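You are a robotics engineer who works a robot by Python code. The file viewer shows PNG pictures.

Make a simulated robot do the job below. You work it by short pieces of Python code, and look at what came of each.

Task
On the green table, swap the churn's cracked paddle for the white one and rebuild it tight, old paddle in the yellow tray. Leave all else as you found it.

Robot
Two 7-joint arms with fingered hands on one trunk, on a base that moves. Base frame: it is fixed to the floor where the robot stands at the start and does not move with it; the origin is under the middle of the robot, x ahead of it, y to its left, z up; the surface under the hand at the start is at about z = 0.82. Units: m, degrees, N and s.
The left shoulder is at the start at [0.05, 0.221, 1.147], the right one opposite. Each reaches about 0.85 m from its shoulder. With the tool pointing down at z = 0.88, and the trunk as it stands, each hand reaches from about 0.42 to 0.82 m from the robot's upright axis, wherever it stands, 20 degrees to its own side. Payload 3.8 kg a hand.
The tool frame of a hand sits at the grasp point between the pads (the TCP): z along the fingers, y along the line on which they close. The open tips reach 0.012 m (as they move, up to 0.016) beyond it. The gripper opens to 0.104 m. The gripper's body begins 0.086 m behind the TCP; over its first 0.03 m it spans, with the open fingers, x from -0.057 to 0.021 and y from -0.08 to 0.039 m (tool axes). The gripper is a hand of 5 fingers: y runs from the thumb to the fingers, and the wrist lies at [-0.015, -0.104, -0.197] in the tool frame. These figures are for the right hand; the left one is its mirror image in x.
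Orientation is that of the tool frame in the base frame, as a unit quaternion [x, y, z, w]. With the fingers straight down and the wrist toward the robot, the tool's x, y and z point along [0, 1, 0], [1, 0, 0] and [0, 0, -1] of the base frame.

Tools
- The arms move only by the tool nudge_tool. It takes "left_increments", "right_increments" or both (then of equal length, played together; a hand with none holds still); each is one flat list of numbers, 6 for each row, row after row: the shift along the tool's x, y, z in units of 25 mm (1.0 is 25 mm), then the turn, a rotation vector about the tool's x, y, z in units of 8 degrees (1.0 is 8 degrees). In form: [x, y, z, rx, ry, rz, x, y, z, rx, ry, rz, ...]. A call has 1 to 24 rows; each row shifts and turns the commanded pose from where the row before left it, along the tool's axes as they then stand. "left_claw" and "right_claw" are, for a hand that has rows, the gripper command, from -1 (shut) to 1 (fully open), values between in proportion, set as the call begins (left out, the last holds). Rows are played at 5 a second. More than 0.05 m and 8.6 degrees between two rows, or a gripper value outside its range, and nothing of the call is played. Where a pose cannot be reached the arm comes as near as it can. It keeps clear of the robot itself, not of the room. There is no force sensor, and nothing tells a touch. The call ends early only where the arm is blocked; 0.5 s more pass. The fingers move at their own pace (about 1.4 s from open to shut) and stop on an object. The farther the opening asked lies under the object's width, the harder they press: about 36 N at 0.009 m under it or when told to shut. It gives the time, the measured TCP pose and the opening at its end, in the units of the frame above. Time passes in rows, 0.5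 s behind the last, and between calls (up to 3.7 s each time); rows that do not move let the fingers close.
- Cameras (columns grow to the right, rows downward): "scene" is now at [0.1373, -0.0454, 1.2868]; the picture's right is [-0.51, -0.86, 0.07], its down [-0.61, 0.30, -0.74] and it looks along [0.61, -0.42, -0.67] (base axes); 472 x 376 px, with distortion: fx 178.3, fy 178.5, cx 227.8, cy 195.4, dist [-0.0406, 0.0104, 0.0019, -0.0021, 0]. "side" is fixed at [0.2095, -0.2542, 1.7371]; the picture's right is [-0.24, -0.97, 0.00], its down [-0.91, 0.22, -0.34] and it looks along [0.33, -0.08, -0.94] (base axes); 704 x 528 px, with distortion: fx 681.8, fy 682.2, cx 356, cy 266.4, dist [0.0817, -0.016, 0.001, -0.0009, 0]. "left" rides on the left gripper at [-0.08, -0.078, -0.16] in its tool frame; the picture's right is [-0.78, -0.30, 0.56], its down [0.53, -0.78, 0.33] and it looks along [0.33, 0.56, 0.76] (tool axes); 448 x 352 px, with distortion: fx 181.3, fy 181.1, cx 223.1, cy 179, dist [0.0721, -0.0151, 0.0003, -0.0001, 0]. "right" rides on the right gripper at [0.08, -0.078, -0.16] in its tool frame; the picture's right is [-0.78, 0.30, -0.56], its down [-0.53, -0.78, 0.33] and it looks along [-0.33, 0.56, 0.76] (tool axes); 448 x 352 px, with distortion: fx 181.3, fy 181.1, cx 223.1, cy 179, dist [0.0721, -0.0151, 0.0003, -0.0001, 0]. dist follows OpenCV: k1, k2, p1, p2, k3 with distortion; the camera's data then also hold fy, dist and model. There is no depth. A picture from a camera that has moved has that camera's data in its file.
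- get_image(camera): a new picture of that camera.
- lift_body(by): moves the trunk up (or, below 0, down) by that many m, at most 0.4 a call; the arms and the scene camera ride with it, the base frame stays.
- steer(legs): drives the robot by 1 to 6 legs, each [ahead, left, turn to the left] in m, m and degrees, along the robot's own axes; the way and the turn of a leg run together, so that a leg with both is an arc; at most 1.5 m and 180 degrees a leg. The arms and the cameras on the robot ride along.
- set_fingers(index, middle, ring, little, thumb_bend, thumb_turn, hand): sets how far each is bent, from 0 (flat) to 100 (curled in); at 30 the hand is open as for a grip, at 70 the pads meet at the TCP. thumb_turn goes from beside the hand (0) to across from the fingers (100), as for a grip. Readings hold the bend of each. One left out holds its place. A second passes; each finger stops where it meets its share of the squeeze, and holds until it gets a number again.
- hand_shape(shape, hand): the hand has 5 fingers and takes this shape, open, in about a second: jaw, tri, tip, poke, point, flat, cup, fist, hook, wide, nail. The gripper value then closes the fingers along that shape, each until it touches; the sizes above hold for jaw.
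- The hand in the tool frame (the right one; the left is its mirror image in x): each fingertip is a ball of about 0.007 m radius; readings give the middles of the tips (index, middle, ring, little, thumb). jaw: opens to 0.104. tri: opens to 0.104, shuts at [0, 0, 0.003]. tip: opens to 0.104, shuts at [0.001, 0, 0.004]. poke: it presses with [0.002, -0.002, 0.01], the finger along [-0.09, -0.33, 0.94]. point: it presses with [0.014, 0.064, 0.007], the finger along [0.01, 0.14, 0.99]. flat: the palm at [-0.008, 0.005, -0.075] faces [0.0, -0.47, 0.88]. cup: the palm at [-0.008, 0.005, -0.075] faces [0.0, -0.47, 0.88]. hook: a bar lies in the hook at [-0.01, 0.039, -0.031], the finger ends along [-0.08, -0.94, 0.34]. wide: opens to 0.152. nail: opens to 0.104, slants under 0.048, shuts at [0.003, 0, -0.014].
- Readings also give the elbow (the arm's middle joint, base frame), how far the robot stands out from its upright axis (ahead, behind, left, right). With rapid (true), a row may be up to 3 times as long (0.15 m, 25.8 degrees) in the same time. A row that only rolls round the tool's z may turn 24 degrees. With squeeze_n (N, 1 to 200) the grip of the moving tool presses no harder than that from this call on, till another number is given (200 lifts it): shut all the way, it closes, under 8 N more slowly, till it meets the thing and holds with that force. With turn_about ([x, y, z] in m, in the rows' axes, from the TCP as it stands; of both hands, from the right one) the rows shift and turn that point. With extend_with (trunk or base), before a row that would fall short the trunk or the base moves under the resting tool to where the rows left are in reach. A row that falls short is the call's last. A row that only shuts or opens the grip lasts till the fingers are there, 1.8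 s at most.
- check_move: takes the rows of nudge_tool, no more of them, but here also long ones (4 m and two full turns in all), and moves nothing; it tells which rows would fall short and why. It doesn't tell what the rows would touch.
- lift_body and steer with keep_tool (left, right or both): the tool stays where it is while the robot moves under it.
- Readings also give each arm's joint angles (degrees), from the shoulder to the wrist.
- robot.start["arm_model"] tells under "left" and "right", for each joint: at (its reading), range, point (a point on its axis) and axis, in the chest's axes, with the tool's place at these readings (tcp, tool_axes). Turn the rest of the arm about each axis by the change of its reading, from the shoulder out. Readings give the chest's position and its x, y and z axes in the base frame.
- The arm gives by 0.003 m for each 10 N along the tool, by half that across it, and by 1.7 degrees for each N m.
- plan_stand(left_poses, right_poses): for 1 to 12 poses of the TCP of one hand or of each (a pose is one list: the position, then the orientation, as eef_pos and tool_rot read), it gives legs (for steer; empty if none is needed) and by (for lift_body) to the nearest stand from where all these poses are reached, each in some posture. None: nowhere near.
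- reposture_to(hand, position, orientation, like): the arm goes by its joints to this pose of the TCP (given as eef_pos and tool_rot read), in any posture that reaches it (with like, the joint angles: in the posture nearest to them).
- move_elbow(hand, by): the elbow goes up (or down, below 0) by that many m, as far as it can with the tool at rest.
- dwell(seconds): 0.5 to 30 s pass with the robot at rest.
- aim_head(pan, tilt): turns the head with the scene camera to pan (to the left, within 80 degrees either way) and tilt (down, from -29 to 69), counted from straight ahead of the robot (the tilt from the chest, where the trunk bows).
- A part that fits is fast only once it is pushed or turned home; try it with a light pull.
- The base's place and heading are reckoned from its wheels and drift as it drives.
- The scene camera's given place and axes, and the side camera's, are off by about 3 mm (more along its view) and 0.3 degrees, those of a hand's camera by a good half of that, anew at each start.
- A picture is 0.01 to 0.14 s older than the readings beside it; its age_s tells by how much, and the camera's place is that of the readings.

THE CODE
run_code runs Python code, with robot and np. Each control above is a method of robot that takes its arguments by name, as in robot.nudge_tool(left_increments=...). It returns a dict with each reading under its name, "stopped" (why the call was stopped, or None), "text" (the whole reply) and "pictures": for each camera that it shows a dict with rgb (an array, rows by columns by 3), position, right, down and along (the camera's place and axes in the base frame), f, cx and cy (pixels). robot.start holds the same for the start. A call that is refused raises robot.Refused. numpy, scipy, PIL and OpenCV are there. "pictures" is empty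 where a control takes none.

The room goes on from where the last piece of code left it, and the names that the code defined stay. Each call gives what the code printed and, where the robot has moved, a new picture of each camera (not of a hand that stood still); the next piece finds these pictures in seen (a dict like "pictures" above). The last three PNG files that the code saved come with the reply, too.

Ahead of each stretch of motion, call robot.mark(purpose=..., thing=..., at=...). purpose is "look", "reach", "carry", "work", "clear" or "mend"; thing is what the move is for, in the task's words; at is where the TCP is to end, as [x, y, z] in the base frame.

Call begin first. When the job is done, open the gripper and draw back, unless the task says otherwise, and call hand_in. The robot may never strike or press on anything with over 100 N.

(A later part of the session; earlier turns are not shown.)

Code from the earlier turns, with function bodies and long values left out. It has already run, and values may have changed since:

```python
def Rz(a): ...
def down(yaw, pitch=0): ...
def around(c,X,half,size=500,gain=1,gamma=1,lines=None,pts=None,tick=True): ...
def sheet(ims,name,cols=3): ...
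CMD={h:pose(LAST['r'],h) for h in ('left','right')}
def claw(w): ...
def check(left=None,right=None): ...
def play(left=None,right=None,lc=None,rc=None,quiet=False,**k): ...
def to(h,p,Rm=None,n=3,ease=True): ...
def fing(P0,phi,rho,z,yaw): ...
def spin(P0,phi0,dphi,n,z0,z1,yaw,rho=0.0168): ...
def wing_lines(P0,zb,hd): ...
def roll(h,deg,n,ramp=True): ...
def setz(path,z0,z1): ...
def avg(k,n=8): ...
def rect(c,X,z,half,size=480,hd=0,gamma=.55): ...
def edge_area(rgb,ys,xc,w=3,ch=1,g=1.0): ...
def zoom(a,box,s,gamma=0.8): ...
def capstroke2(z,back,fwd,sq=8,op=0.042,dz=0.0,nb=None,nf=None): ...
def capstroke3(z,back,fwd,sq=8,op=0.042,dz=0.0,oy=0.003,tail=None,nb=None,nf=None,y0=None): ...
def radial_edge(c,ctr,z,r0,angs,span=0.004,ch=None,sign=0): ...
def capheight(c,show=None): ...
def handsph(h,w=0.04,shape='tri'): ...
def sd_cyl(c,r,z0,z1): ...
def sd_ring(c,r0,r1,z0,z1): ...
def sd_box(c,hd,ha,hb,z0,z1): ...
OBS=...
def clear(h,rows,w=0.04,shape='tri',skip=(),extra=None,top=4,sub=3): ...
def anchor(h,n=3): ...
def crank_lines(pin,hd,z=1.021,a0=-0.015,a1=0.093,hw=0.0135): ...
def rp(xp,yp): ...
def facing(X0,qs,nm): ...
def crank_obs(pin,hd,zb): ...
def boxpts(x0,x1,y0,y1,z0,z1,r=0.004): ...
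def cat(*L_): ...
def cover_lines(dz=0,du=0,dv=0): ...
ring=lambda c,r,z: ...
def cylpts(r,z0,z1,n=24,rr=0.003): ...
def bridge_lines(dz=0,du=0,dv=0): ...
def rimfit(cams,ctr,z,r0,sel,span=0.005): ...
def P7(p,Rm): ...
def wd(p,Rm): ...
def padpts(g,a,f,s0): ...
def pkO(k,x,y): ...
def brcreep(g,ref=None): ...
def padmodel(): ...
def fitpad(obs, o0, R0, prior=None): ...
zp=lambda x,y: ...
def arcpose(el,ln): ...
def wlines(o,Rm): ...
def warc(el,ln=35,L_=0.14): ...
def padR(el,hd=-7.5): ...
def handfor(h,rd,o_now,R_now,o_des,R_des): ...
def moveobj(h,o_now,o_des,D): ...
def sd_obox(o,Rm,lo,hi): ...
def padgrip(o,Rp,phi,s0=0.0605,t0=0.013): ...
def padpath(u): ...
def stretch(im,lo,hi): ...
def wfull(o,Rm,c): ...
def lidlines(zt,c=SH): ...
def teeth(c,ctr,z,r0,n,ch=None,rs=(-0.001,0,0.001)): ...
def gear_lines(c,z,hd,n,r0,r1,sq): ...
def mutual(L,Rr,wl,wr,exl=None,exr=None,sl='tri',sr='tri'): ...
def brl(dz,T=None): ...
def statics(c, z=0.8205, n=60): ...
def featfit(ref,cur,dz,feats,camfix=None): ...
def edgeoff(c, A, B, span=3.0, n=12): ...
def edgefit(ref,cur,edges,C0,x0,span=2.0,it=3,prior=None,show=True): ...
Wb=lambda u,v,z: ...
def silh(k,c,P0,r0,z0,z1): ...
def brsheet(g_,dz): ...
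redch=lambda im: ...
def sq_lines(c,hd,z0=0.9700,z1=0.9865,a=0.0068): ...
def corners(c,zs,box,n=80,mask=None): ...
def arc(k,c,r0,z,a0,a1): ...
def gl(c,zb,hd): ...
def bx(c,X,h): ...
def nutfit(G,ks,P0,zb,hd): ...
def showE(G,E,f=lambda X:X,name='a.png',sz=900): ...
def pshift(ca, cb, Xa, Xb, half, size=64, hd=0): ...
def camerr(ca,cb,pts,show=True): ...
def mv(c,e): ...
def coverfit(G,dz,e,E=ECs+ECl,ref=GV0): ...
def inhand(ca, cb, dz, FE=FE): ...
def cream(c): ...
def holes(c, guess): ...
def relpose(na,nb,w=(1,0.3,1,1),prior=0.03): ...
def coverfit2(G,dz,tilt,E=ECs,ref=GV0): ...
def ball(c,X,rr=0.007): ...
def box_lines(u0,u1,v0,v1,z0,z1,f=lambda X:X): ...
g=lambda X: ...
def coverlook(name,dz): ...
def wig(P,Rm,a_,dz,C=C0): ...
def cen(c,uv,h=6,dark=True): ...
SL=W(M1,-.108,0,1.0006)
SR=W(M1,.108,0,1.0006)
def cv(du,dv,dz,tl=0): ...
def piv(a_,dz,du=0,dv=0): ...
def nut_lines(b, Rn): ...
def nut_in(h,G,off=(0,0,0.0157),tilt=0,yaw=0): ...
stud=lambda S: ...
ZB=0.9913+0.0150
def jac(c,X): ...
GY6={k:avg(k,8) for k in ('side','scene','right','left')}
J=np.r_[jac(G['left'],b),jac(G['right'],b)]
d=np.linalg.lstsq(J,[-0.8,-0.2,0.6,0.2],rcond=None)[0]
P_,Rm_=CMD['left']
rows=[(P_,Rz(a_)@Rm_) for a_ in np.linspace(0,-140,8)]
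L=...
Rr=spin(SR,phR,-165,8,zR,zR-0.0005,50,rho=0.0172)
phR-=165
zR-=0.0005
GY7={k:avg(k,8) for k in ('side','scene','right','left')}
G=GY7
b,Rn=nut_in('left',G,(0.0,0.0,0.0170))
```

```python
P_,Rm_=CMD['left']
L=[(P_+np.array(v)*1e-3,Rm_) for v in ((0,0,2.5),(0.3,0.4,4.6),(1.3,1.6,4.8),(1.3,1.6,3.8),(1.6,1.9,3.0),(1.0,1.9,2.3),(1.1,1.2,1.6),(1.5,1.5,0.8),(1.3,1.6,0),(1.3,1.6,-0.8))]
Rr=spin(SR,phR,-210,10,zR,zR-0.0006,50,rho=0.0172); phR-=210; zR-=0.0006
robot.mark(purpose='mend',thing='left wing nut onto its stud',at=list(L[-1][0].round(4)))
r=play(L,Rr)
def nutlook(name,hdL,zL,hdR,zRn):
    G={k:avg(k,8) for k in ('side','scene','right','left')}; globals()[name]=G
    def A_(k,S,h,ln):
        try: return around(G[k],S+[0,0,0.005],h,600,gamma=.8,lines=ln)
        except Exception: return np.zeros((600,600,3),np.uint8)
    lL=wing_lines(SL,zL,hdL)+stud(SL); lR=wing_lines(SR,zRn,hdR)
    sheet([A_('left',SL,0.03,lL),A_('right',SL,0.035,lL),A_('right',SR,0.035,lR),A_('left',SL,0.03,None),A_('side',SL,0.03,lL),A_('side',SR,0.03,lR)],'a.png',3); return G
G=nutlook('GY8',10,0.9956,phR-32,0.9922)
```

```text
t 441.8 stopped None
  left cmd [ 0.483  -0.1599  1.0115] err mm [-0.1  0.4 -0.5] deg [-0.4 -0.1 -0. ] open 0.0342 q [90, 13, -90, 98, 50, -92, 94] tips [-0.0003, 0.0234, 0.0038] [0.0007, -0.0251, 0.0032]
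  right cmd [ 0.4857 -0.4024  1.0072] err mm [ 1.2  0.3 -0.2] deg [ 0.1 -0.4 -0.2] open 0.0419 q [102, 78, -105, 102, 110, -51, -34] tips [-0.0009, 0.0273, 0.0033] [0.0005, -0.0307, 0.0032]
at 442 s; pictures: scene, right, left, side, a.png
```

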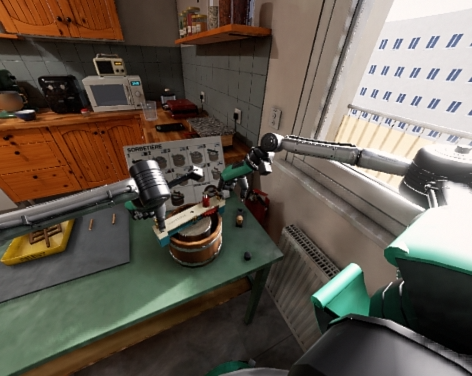

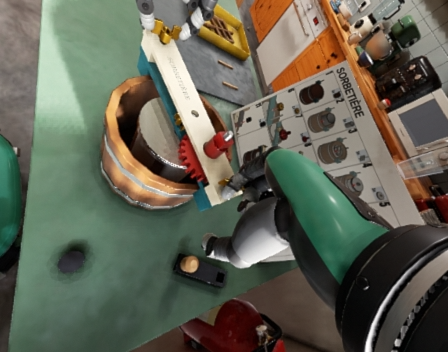

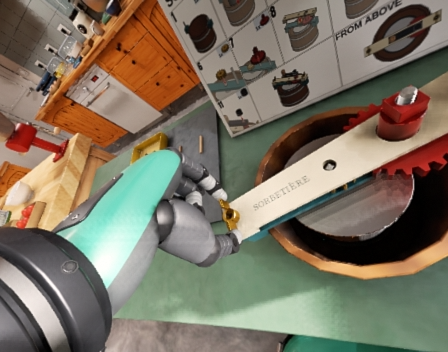

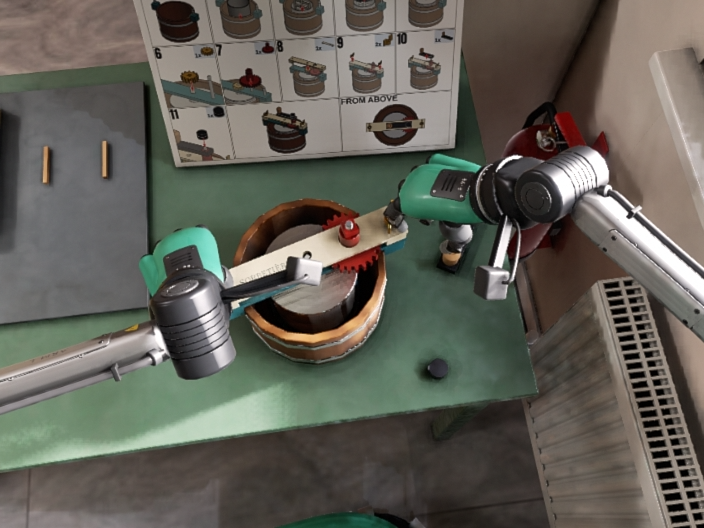

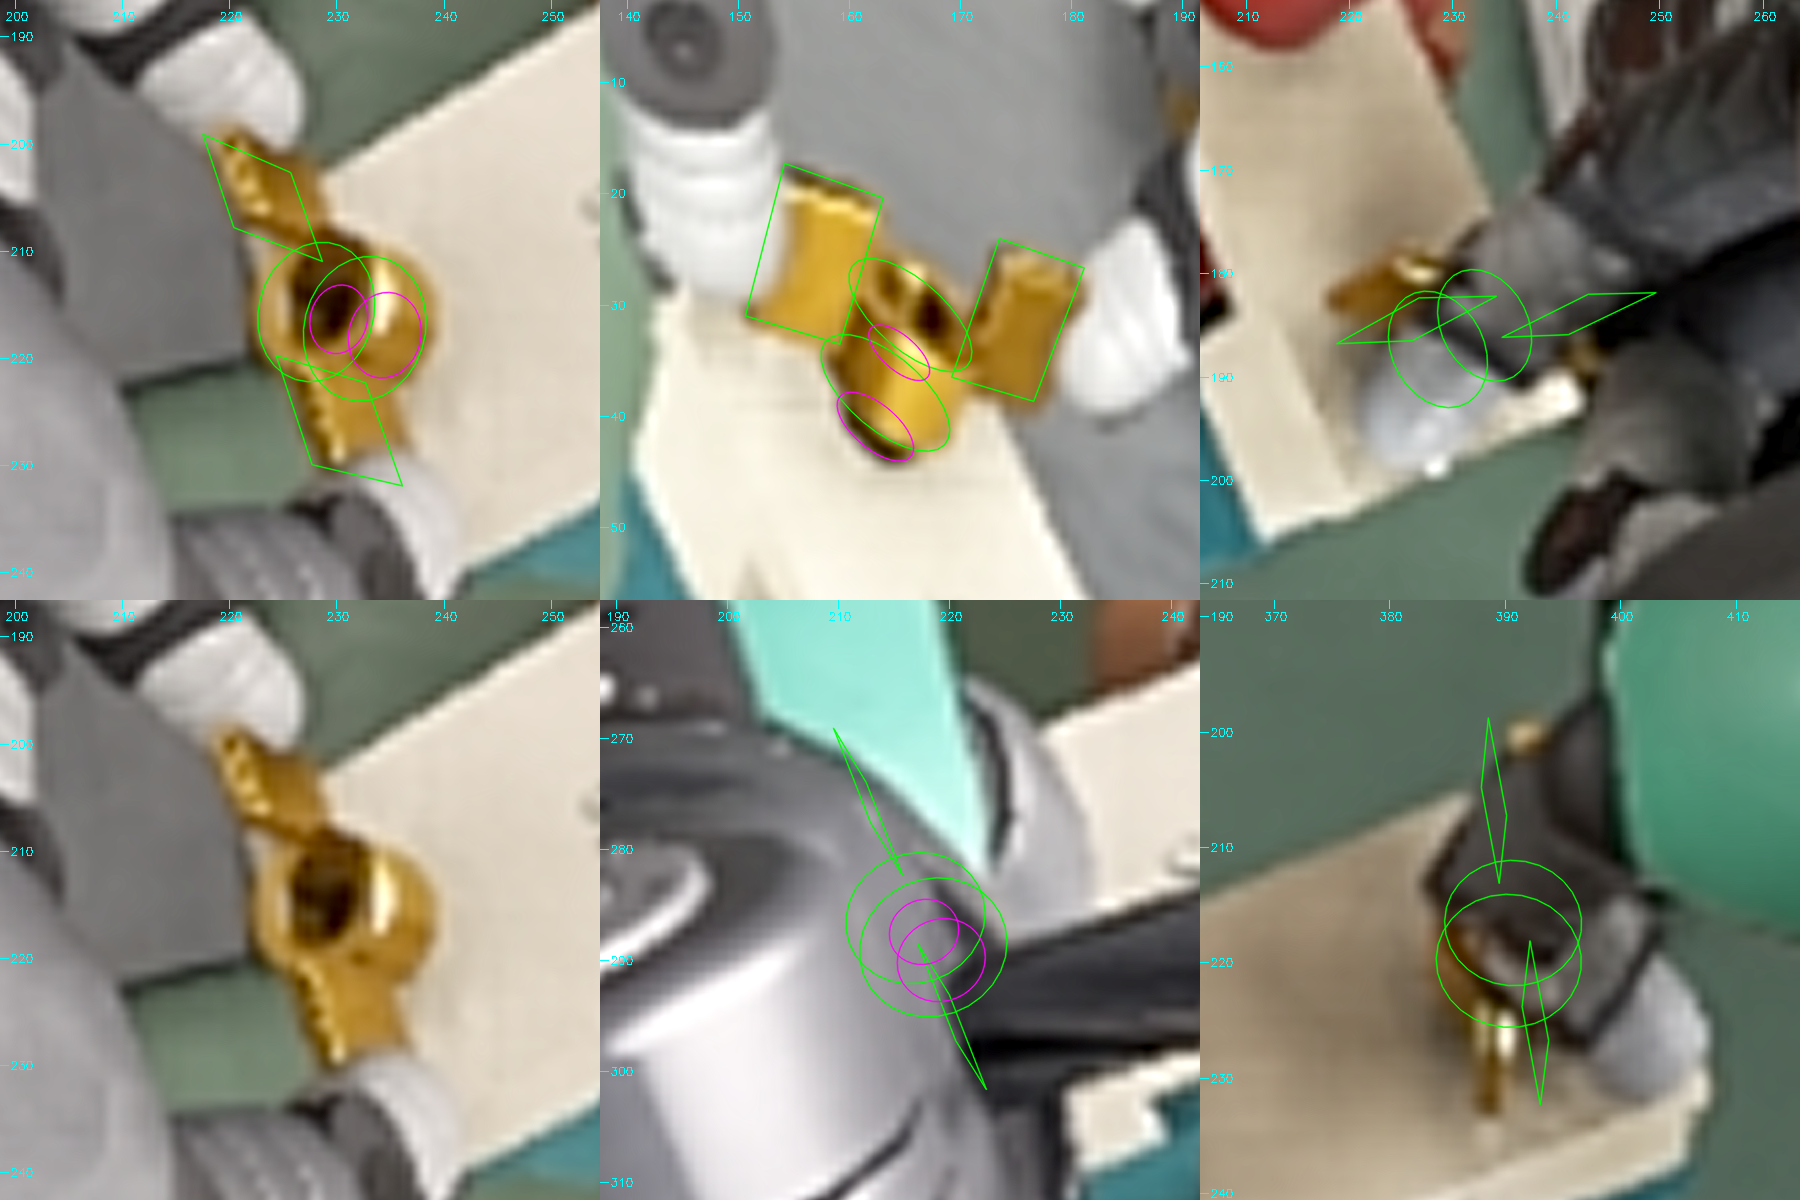

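```python
P_,Rm_=CMD['left']
rows=roll('left',-140,9); n=len(rows)
L=[(P_-[0,0,0.0012],Rm_)]+[(p-[0,0,0.0012+0.0006*(i+1)/n],Rm) for i,(p,Rm) in enumerate(rows)]
Rr=spin(SR,phR,-150,10,zR,zR-0.0005,50,rho=0.0168); phR-=150; zR-=0.0005
mutual(L,Rr,0.034,0.044,sl='tip',sr='tip')
robot.mark(purpose='work',thing='both wing nuts',at=list(L[-1][0].round(4)))
r=play(L,Rr)
G=nutlook('GY9',-130,0.9952,phR-32,0.9917); print(phR%360)
```

```text
mutual mm [105, 107, 122, 145, 131, 124, 124, 128, 121, 121]
t 444.3 stopped None
  left cmd [ 0.483  -0.1599  1.0097] err mm [-0.4  0.4  1.1] deg [-0.8 -0.3 -0.1] open 0.0329 q [84, 8, -77, 56, 112, -89, -82] tips [0.0002, 0.0226, 0.0034] [0.0007, -0.0251, 0.0032]
  right cmd [ 0.5102 -0.3805  1.0067] err mm [ 0.4  1.6 -1.7] deg [-0.1 -0.2  0. ] open 0.0448 q [101, 71, -104, 98, 110, -50, -32] tips [0.0001, 0.0301, 0.0041] [0.0005, -0.0307, 0.0032]
57
at 444 s; pictures: scene, right, left, side, a.png
```

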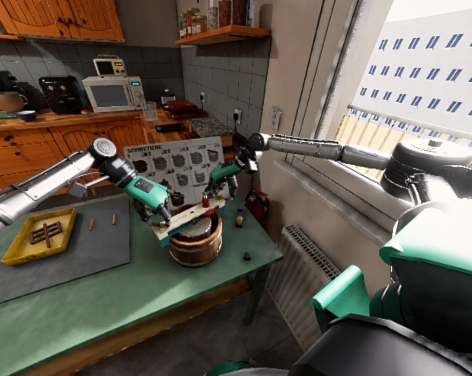

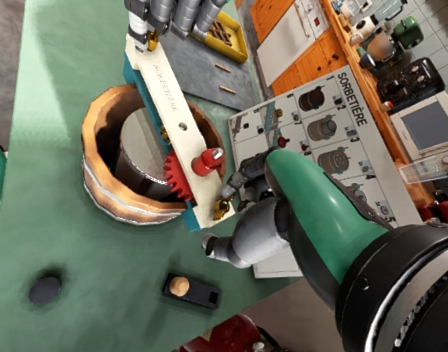

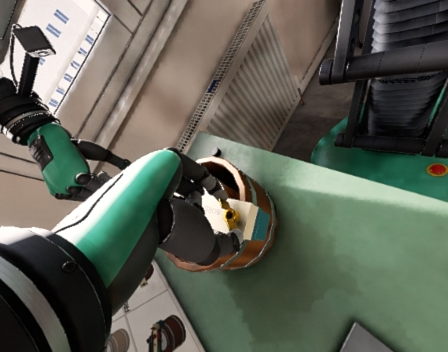

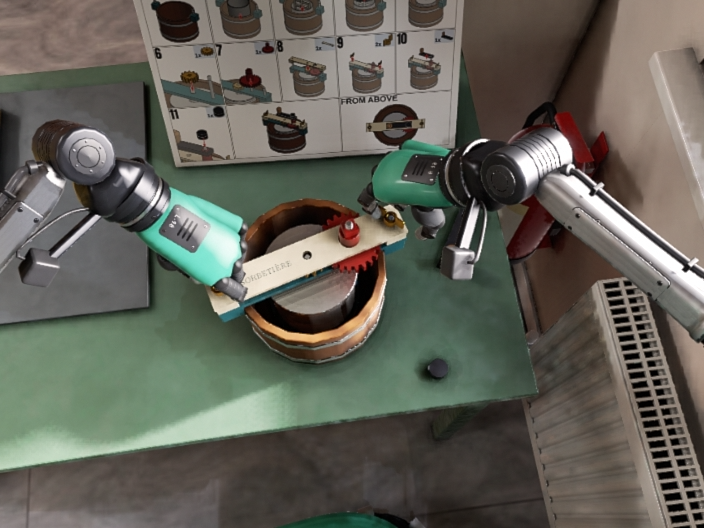

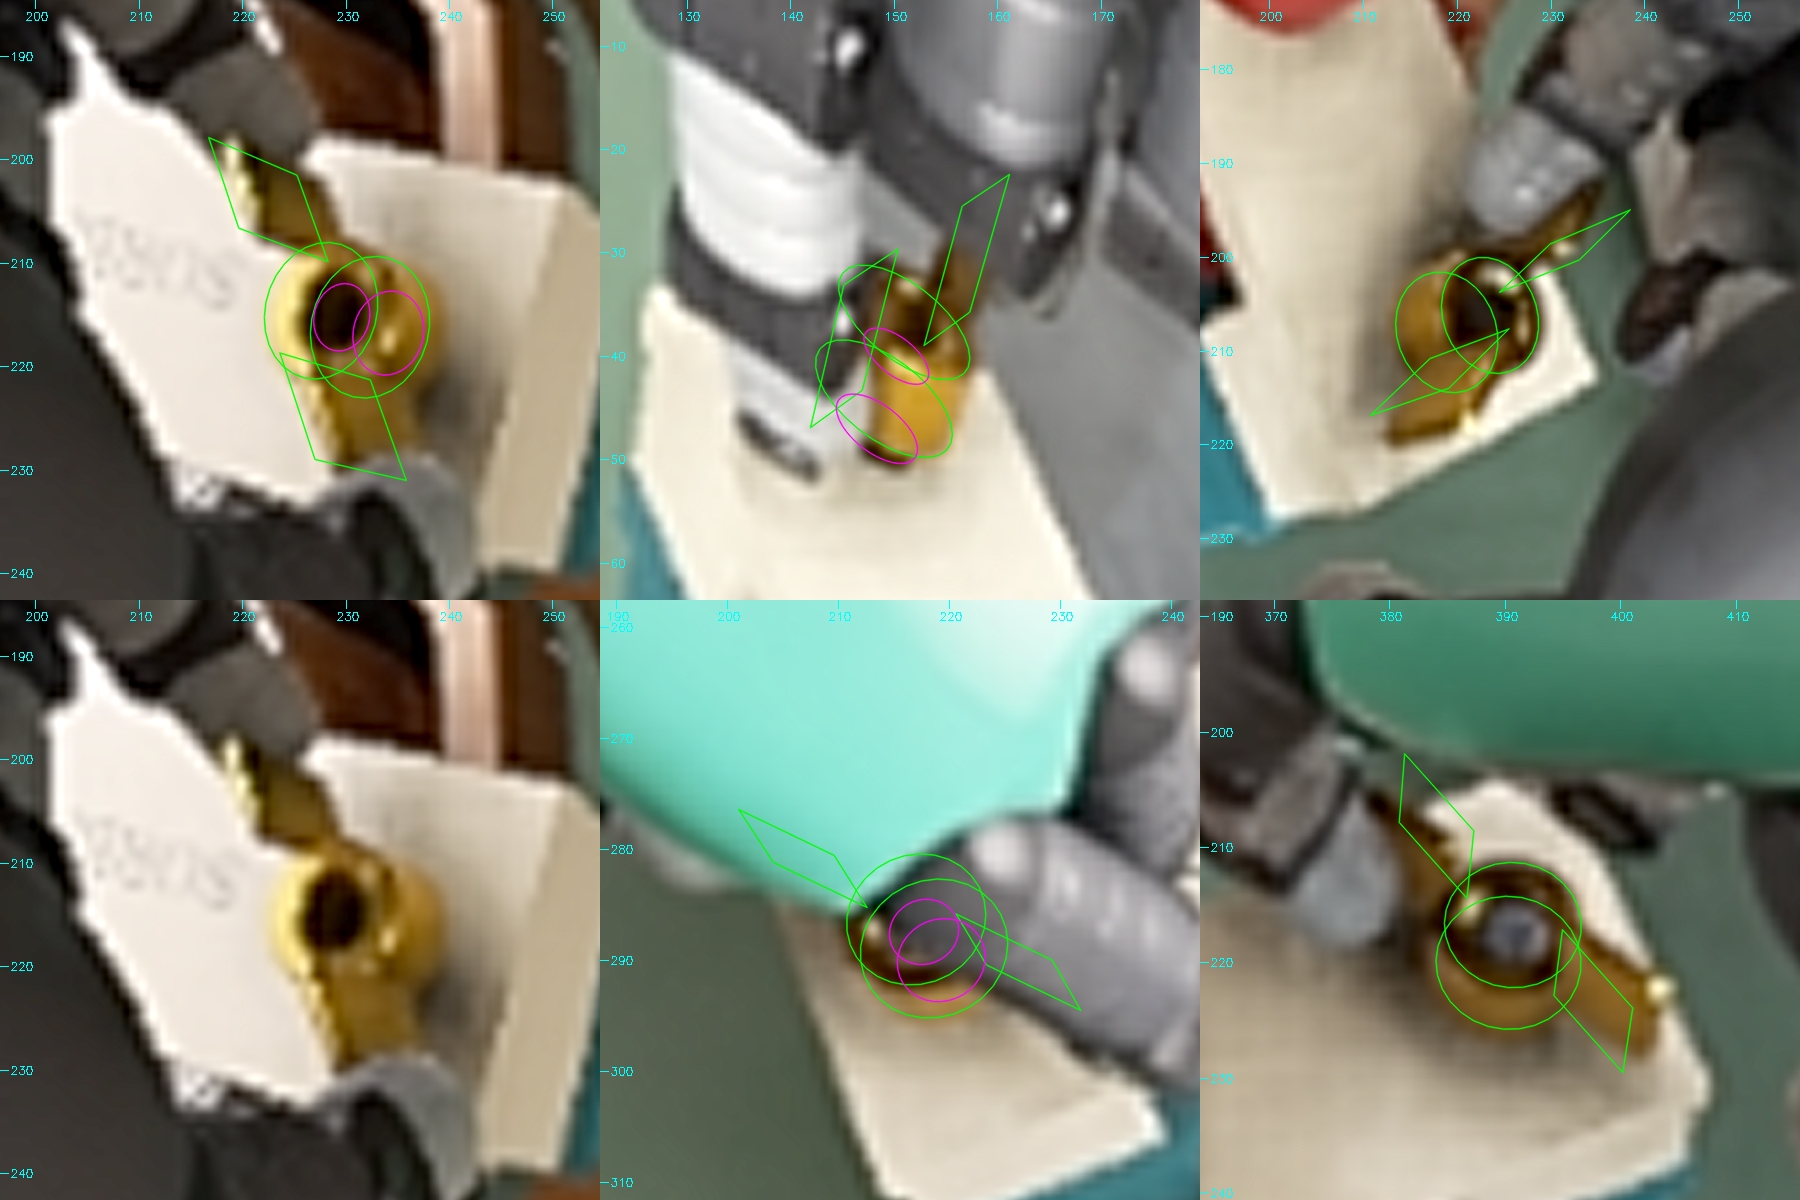

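```python
P_,Rm_=CMD['left']
L=[(P_+[0,0,z_],Rm_) for z_ in (0.001,0.002,0.003,0.004,0.004)]
PRt=np.r_[SR[:2],1.0062]+[0.0002,0.0002,0]
a_=CMD['right']; Rr=[]
for t_,yw in ((0.15,57),(0.45,65),(0.75,73),(0.95,76),(1,76)):
    Rr.append((a_[0]+(PRt-a_[0])*t_,down(yw)))
robot.mark(purpose='reach',thing='right wing nut, both wings (light pull on the left one)',at=list(PRt.round(4)))
r=play(L,Rr,rc=claw(0.020))
G=nutlook('GY10',-130,0.9952,35,0.9917)
```

```text
t 446.5 stopped None
  left cmd [ 0.483  -0.1599  1.0137] err mm [-1.3 -0.4 -1.9] deg [-0.2 -0.3 -0.2] open 0.0322 q [84, 7, -77, 56, 112, -89, -82] tips [0.0002, 0.0226, 0.0034] [0.0007, -0.0251, 0.0032]
  right cmd [ 0.5202 -0.3715  1.0062] err mm [-1.2  0.7 -1.3] deg [-0.2 -0.1 -0.3] open 0.0178 q [95, 62, -98, 82, 124, -65, -64] tips [0.0012, 0.0139, 0.0034] [-0.0005, -0.016, 0.0019]
at 447 s; pictures: scene, right, side, a.png
```

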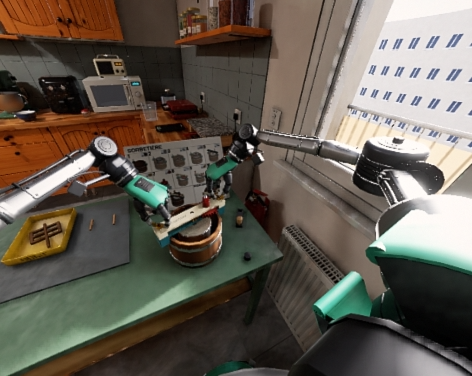

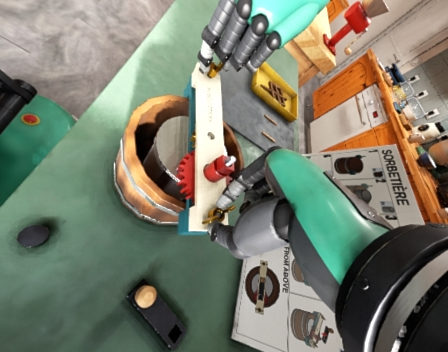

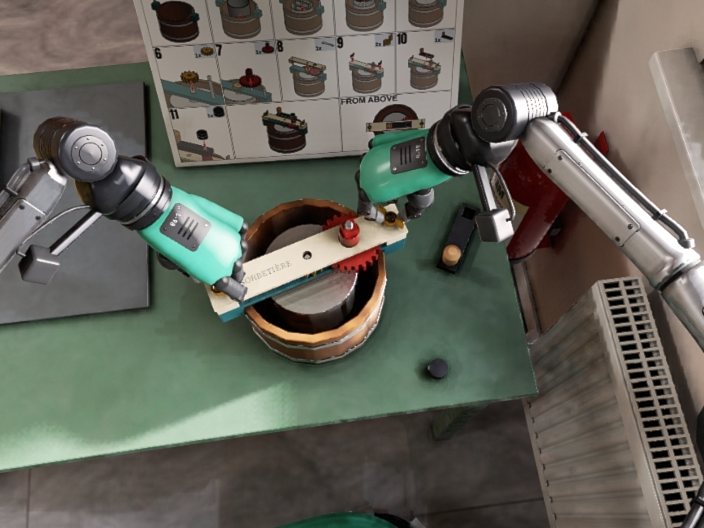

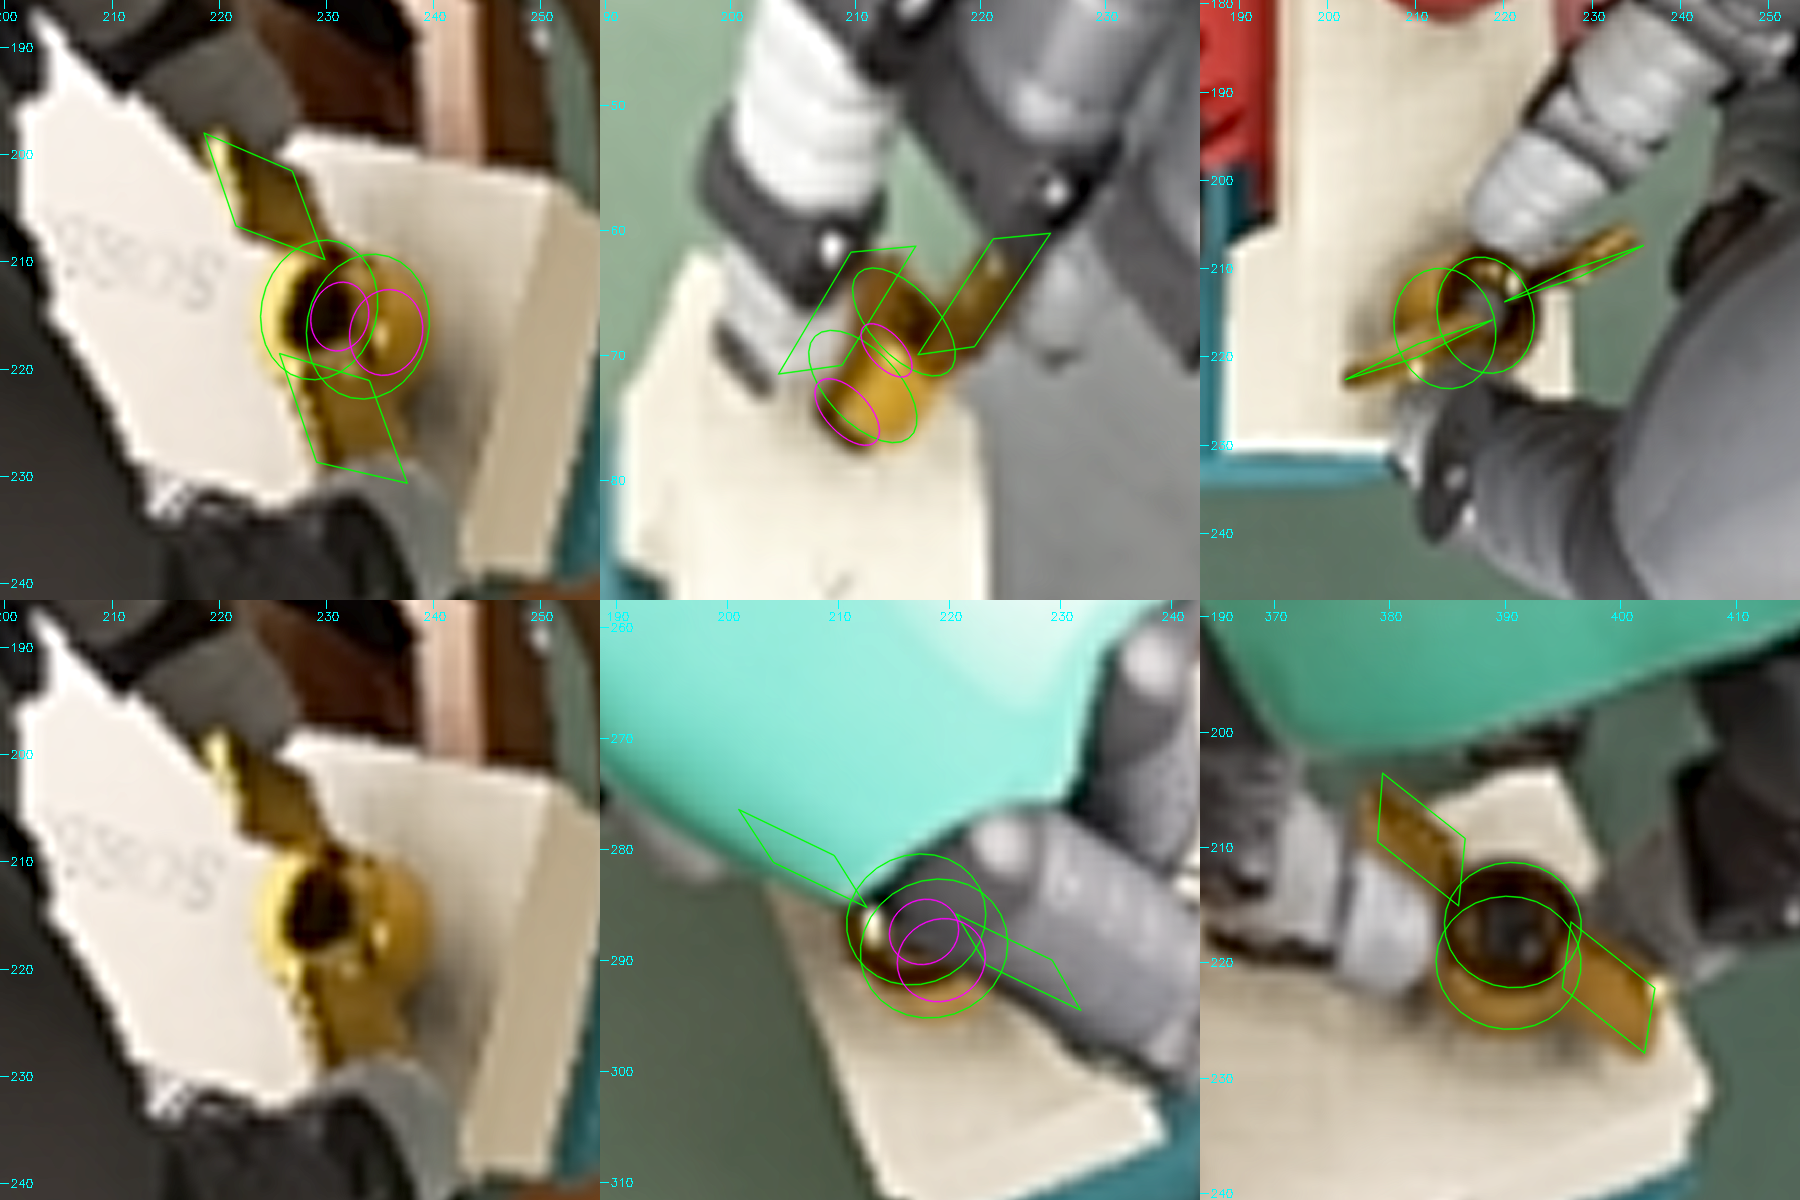

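```python
SLc=np.array([0.4823,-0.1595,1.0006]); TIP=np.array([0.0003,0.0290,0.0038]); YL=-125
P_,Rm_=CMD['left']; zL=ZB+0.0003
L=[(P_-[0,0,0.002],Rm_),(P_-[0,0,0.0025],Rm_),fing(SLc,-112,0.0295,zL+0.001,-127),fing(SLc,-92,0.027,zL,YL),fing(SLc,-80,0.020,zL,YL),fing(SLc,-88,0.0172,zL,YL)]
phL=-88; L+=spin(SLc,phL,-168,8,zL,zL-0.0005,YL,rho=0.0172); phL-=168; zL-=0.0005
Rr=roll('right',-50,6); Rr+=[Rr[-1]]*(len(L)-len(Rr)); YR=26
OBS['nutLs']=sd_box(SL,-130,0.018,0.0022,0.999,1.0155)
clear('left',L[1:5],0.044,'tip',top=2); mutual(L,Rr,0.044,0.02,sl='tip',sr='tip')
robot.mark(purpose='work',thing='both wing nuts',at=list(L[-1][0].round(4)))
r=play(L,Rr,lc=claw(0.044))
G=nutlook('GY11',phL-30,0.9947,YR-38,0.9914)
```

```text
left clear: [('nutLs', 3, 'thumb', 0.0), ('cover', 8, 'finger', 2.0)]
mutual mm [111, 112, 110, 113, 123, 128, 130, 134, 139, 145, 151, 157, 160, 162]
t 450.6 stopped None
  left cmd [ 0.4945 -0.1189  1.0099] err mm [-1.4 -1.5 -1.1] deg [-0.2  0.2 -0. ] open 0.0411 q [83, 14, -76, 60, 112, -88, -80] tips [0.0, 0.0282, 0.0041] [0.0001, -0.03, 0.0026]
  right cmd [ 0.5202 -0.3715  1.0062] err mm [-1.2  1.2 -1.8] deg [-0.1 -0.1 -0. ] open 0.0235 q [104, 72, -108, 106, 84, -45, 11] tips [0.0005, 0.0162, 0.004] [-0.0007, -0.0174, 0.0024]
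at 451 s; pictures: scene, right, left, side, a.png
```

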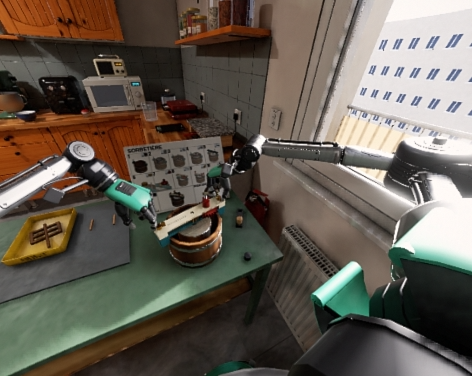

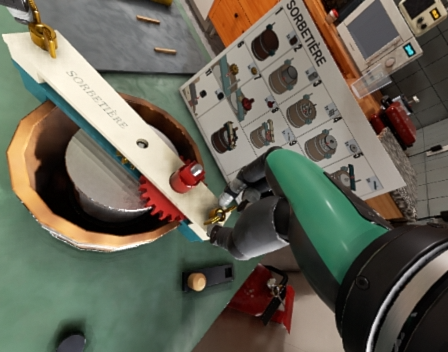

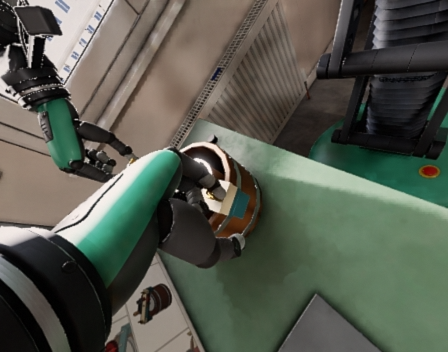

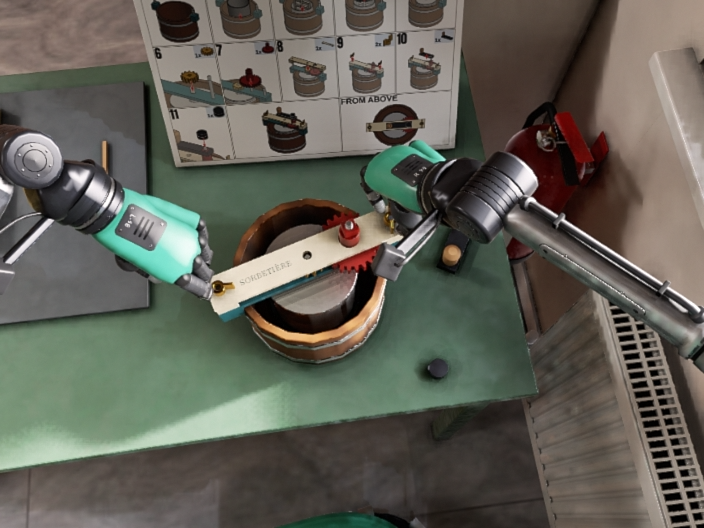

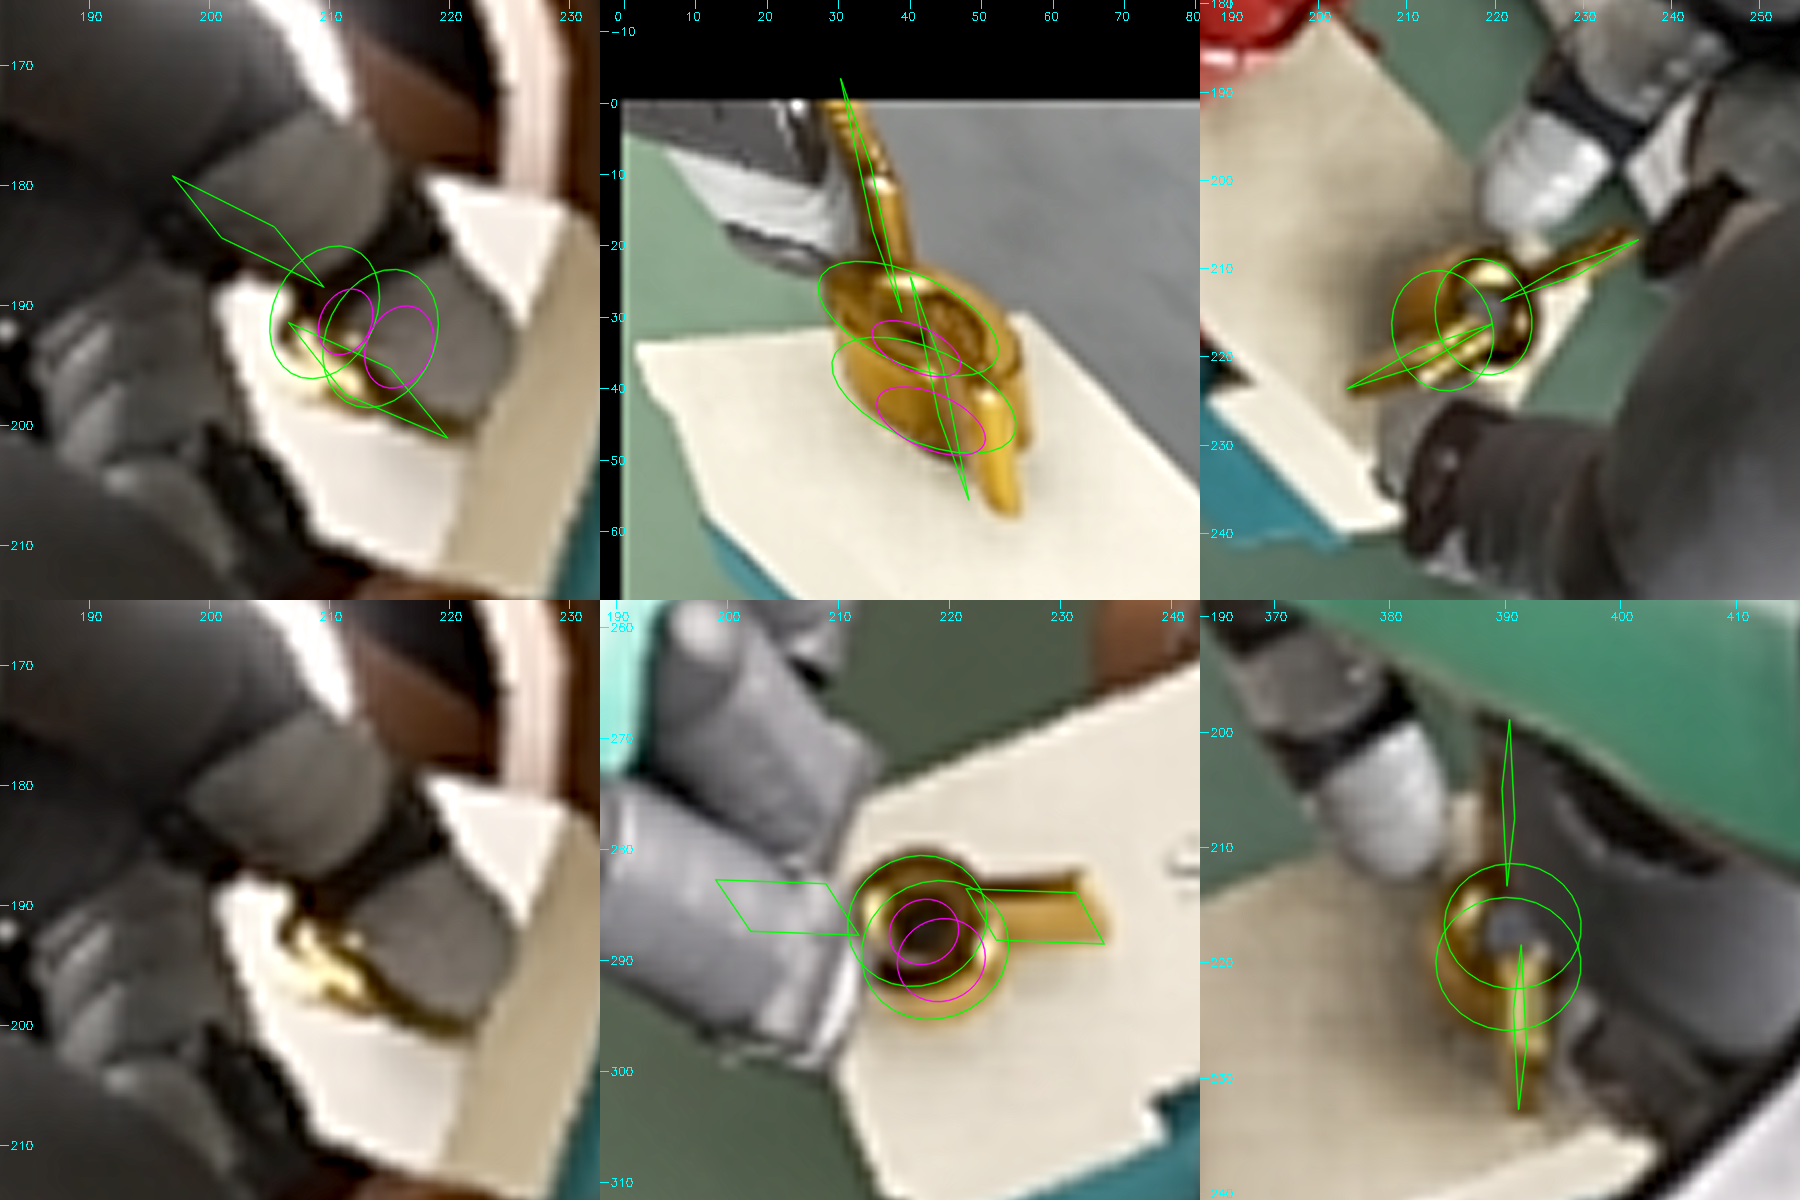

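```python
def step(dR,dL,n,name,yl=None):
    global phL,zL,YR,YL
    y1=YL if yl is None else yl
    L=[fing(SLc,phL+dL*i/n,0.0172,zL+dL/360*0.00115*i/n,YL+(y1-YL)*i/n) for i in range(1,n+1)] if dL else None
    Rr=None
    if dR:
        Rr=roll('right',dR,min(n,5),ramp=False); Rr+=[Rr[-1]]*(n-len(Rr))
    if L and Rr: mutual(L,Rr,0.044,0.02,sl='tip',sr='tip')
    r=play(L,Rr); phL+=dL; zL+=dL/360*0.00115; YR+=dR; YL=y1
    print('phL',phL,'YR',YR)
    return nutlook(name,phL-28,0.9956+(phL-28-10)/360*0.00125,YR-38,0.9913)
G=step(-30,-200,10,'GY12')
```

```text
mutual mm [161, 151, 140, 126, 111, 106, 101, 96, 91, 88]
t 453.0 stopped None
  left cmd [ 0.4969 -0.1527  1.0093] err mm [-0.4 -0.9 -3. ] deg [-0.2  0.1  0.1] open 0.0452 q [84, 8, -79, 54, 114, -86, -80] tips [0.0006, 0.0301, 0.0036] [0.0001, -0.03, 0.0026]
  right cmd [ 0.5202 -0.3715  1.0062] err mm [ 0.4  1.6 -1.4] deg [-0.2  0.1 -0.1] open 0.0203 q [106, 68, -110, 113, 60, -58, 59] tips [0.0005, 0.0162, 0.004] [0.0001, -0.0187, 0.0028]
phL -456 YR -4
at 453 s; pictures: scene, right, left, side, a.png
```

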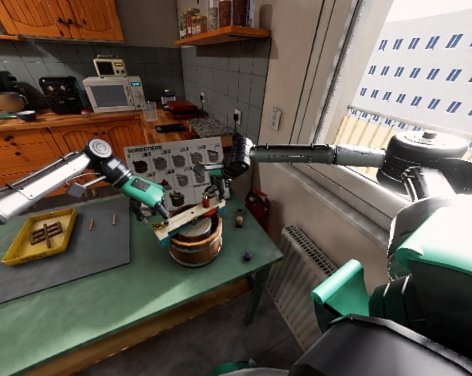

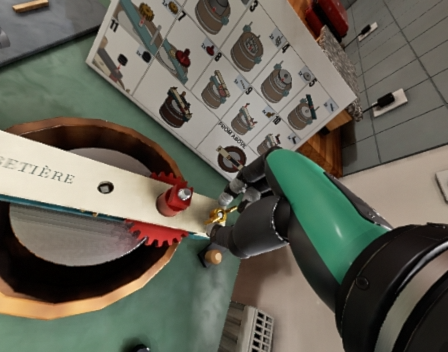

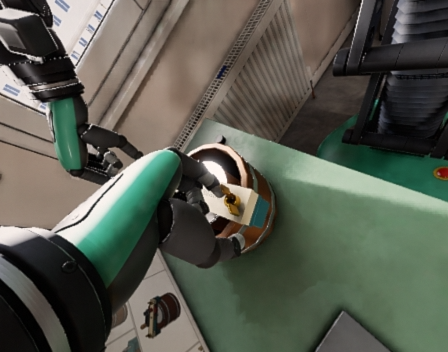

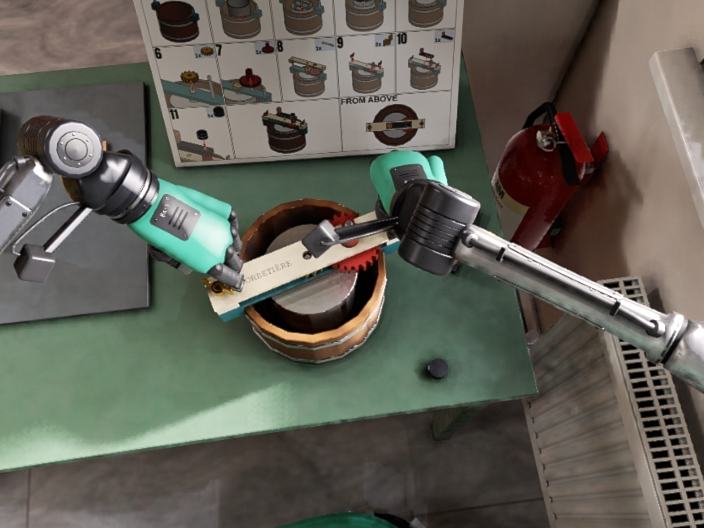

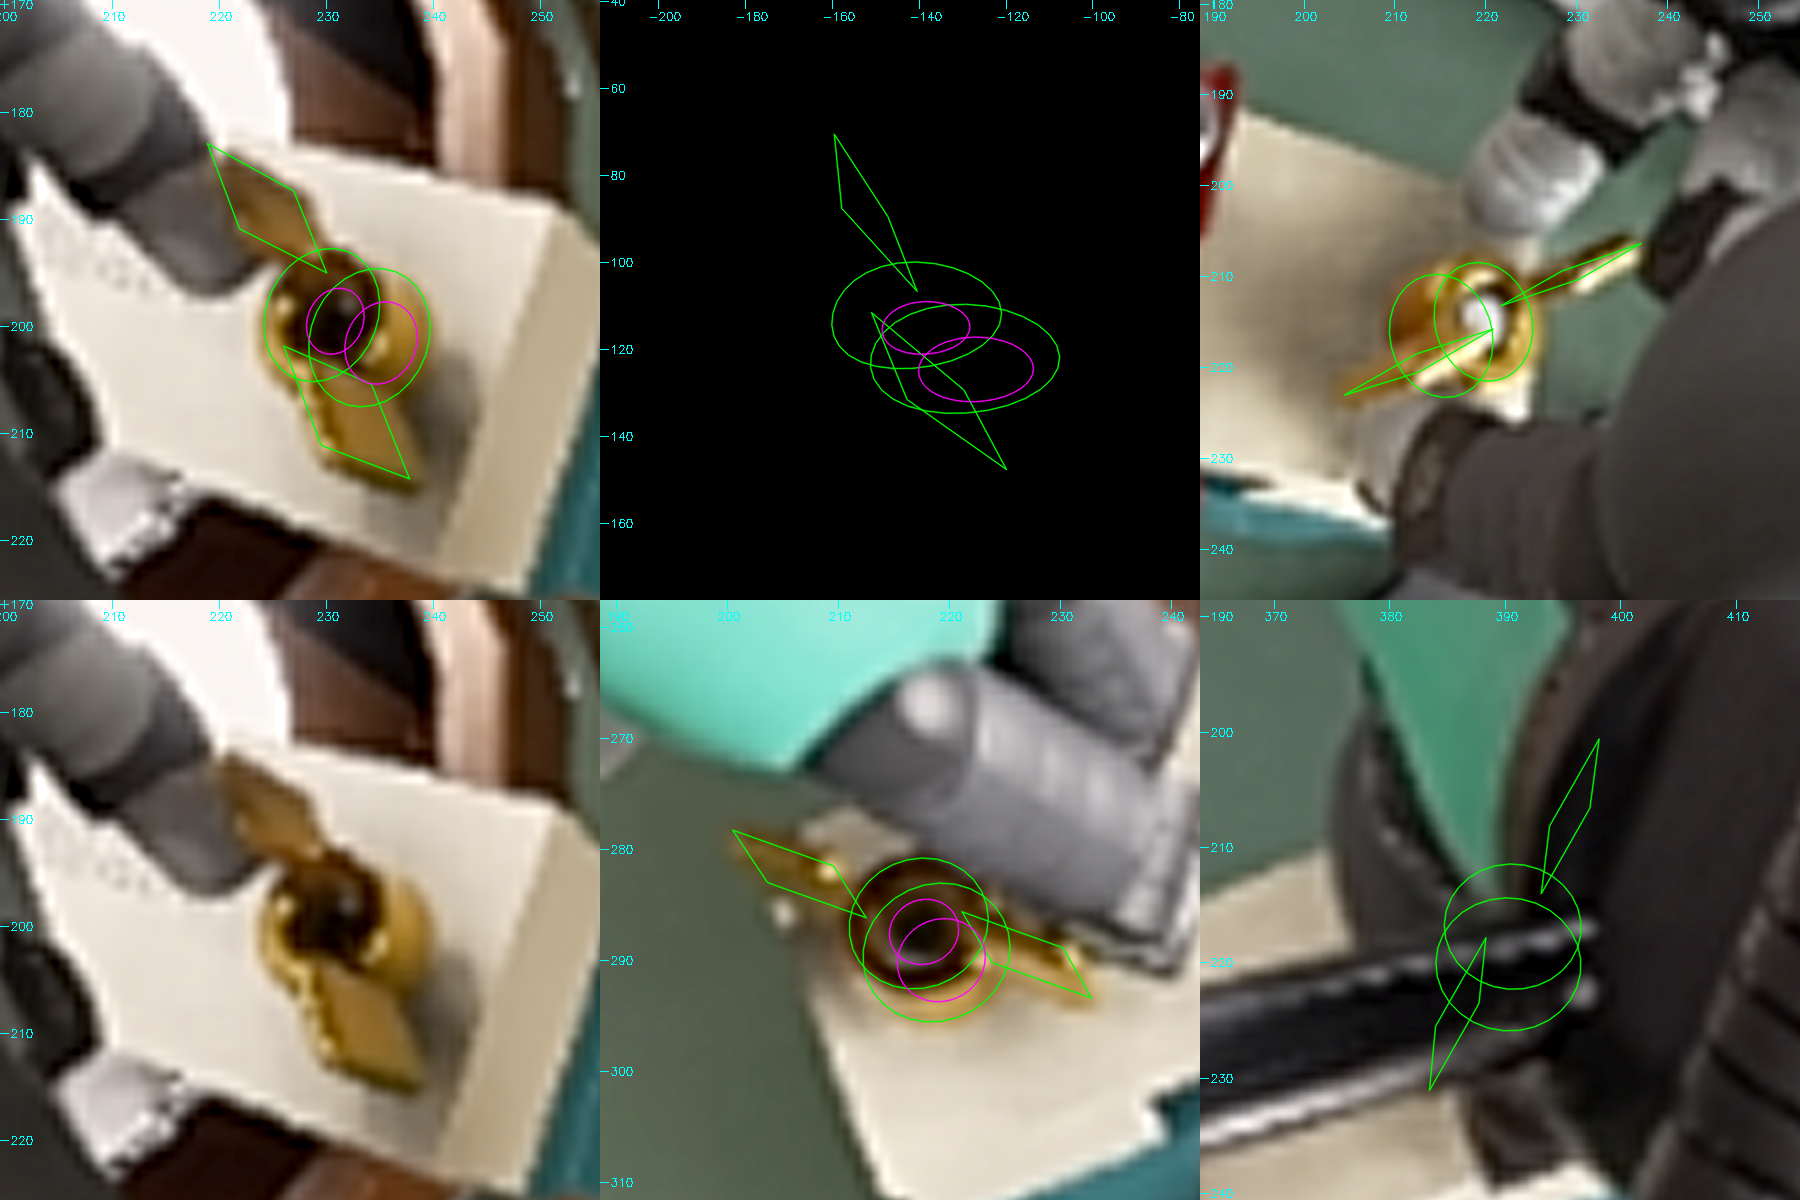

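```python
zL+=0.0008
G=step(-30,-200,10,'GY13')
```

```text
mutual mm [76, 67, 61, 60, 61, 65, 69, 72, 73, 73]
t 455.4 stopped None
  left cmd [ 0.5062 -0.1201  1.0094] err mm [ 0.8  0.6 -3.7] deg [-0.2  0.2 -0. ] open 0.0415 q [84, 12, -77, 55, 113, -89, -83] tips [0.0003, 0.0272, 0.0039] [0.0001, -0.03, 0.0026]
  right cmd [ 0.5202 -0.3715  1.0062] err mm [-1.5  1.8 -1.3] deg [-0.3 -0.2 -0.1] open 0.022 q [107, 59, -110, 112, 55, -79, 93] tips [0.0005, 0.0162, 0.004] [0.0001, -0.0187, 0.0028]
phL -656 YR -34
at 455 s; pictures: scene, right, left, side, a.png
```

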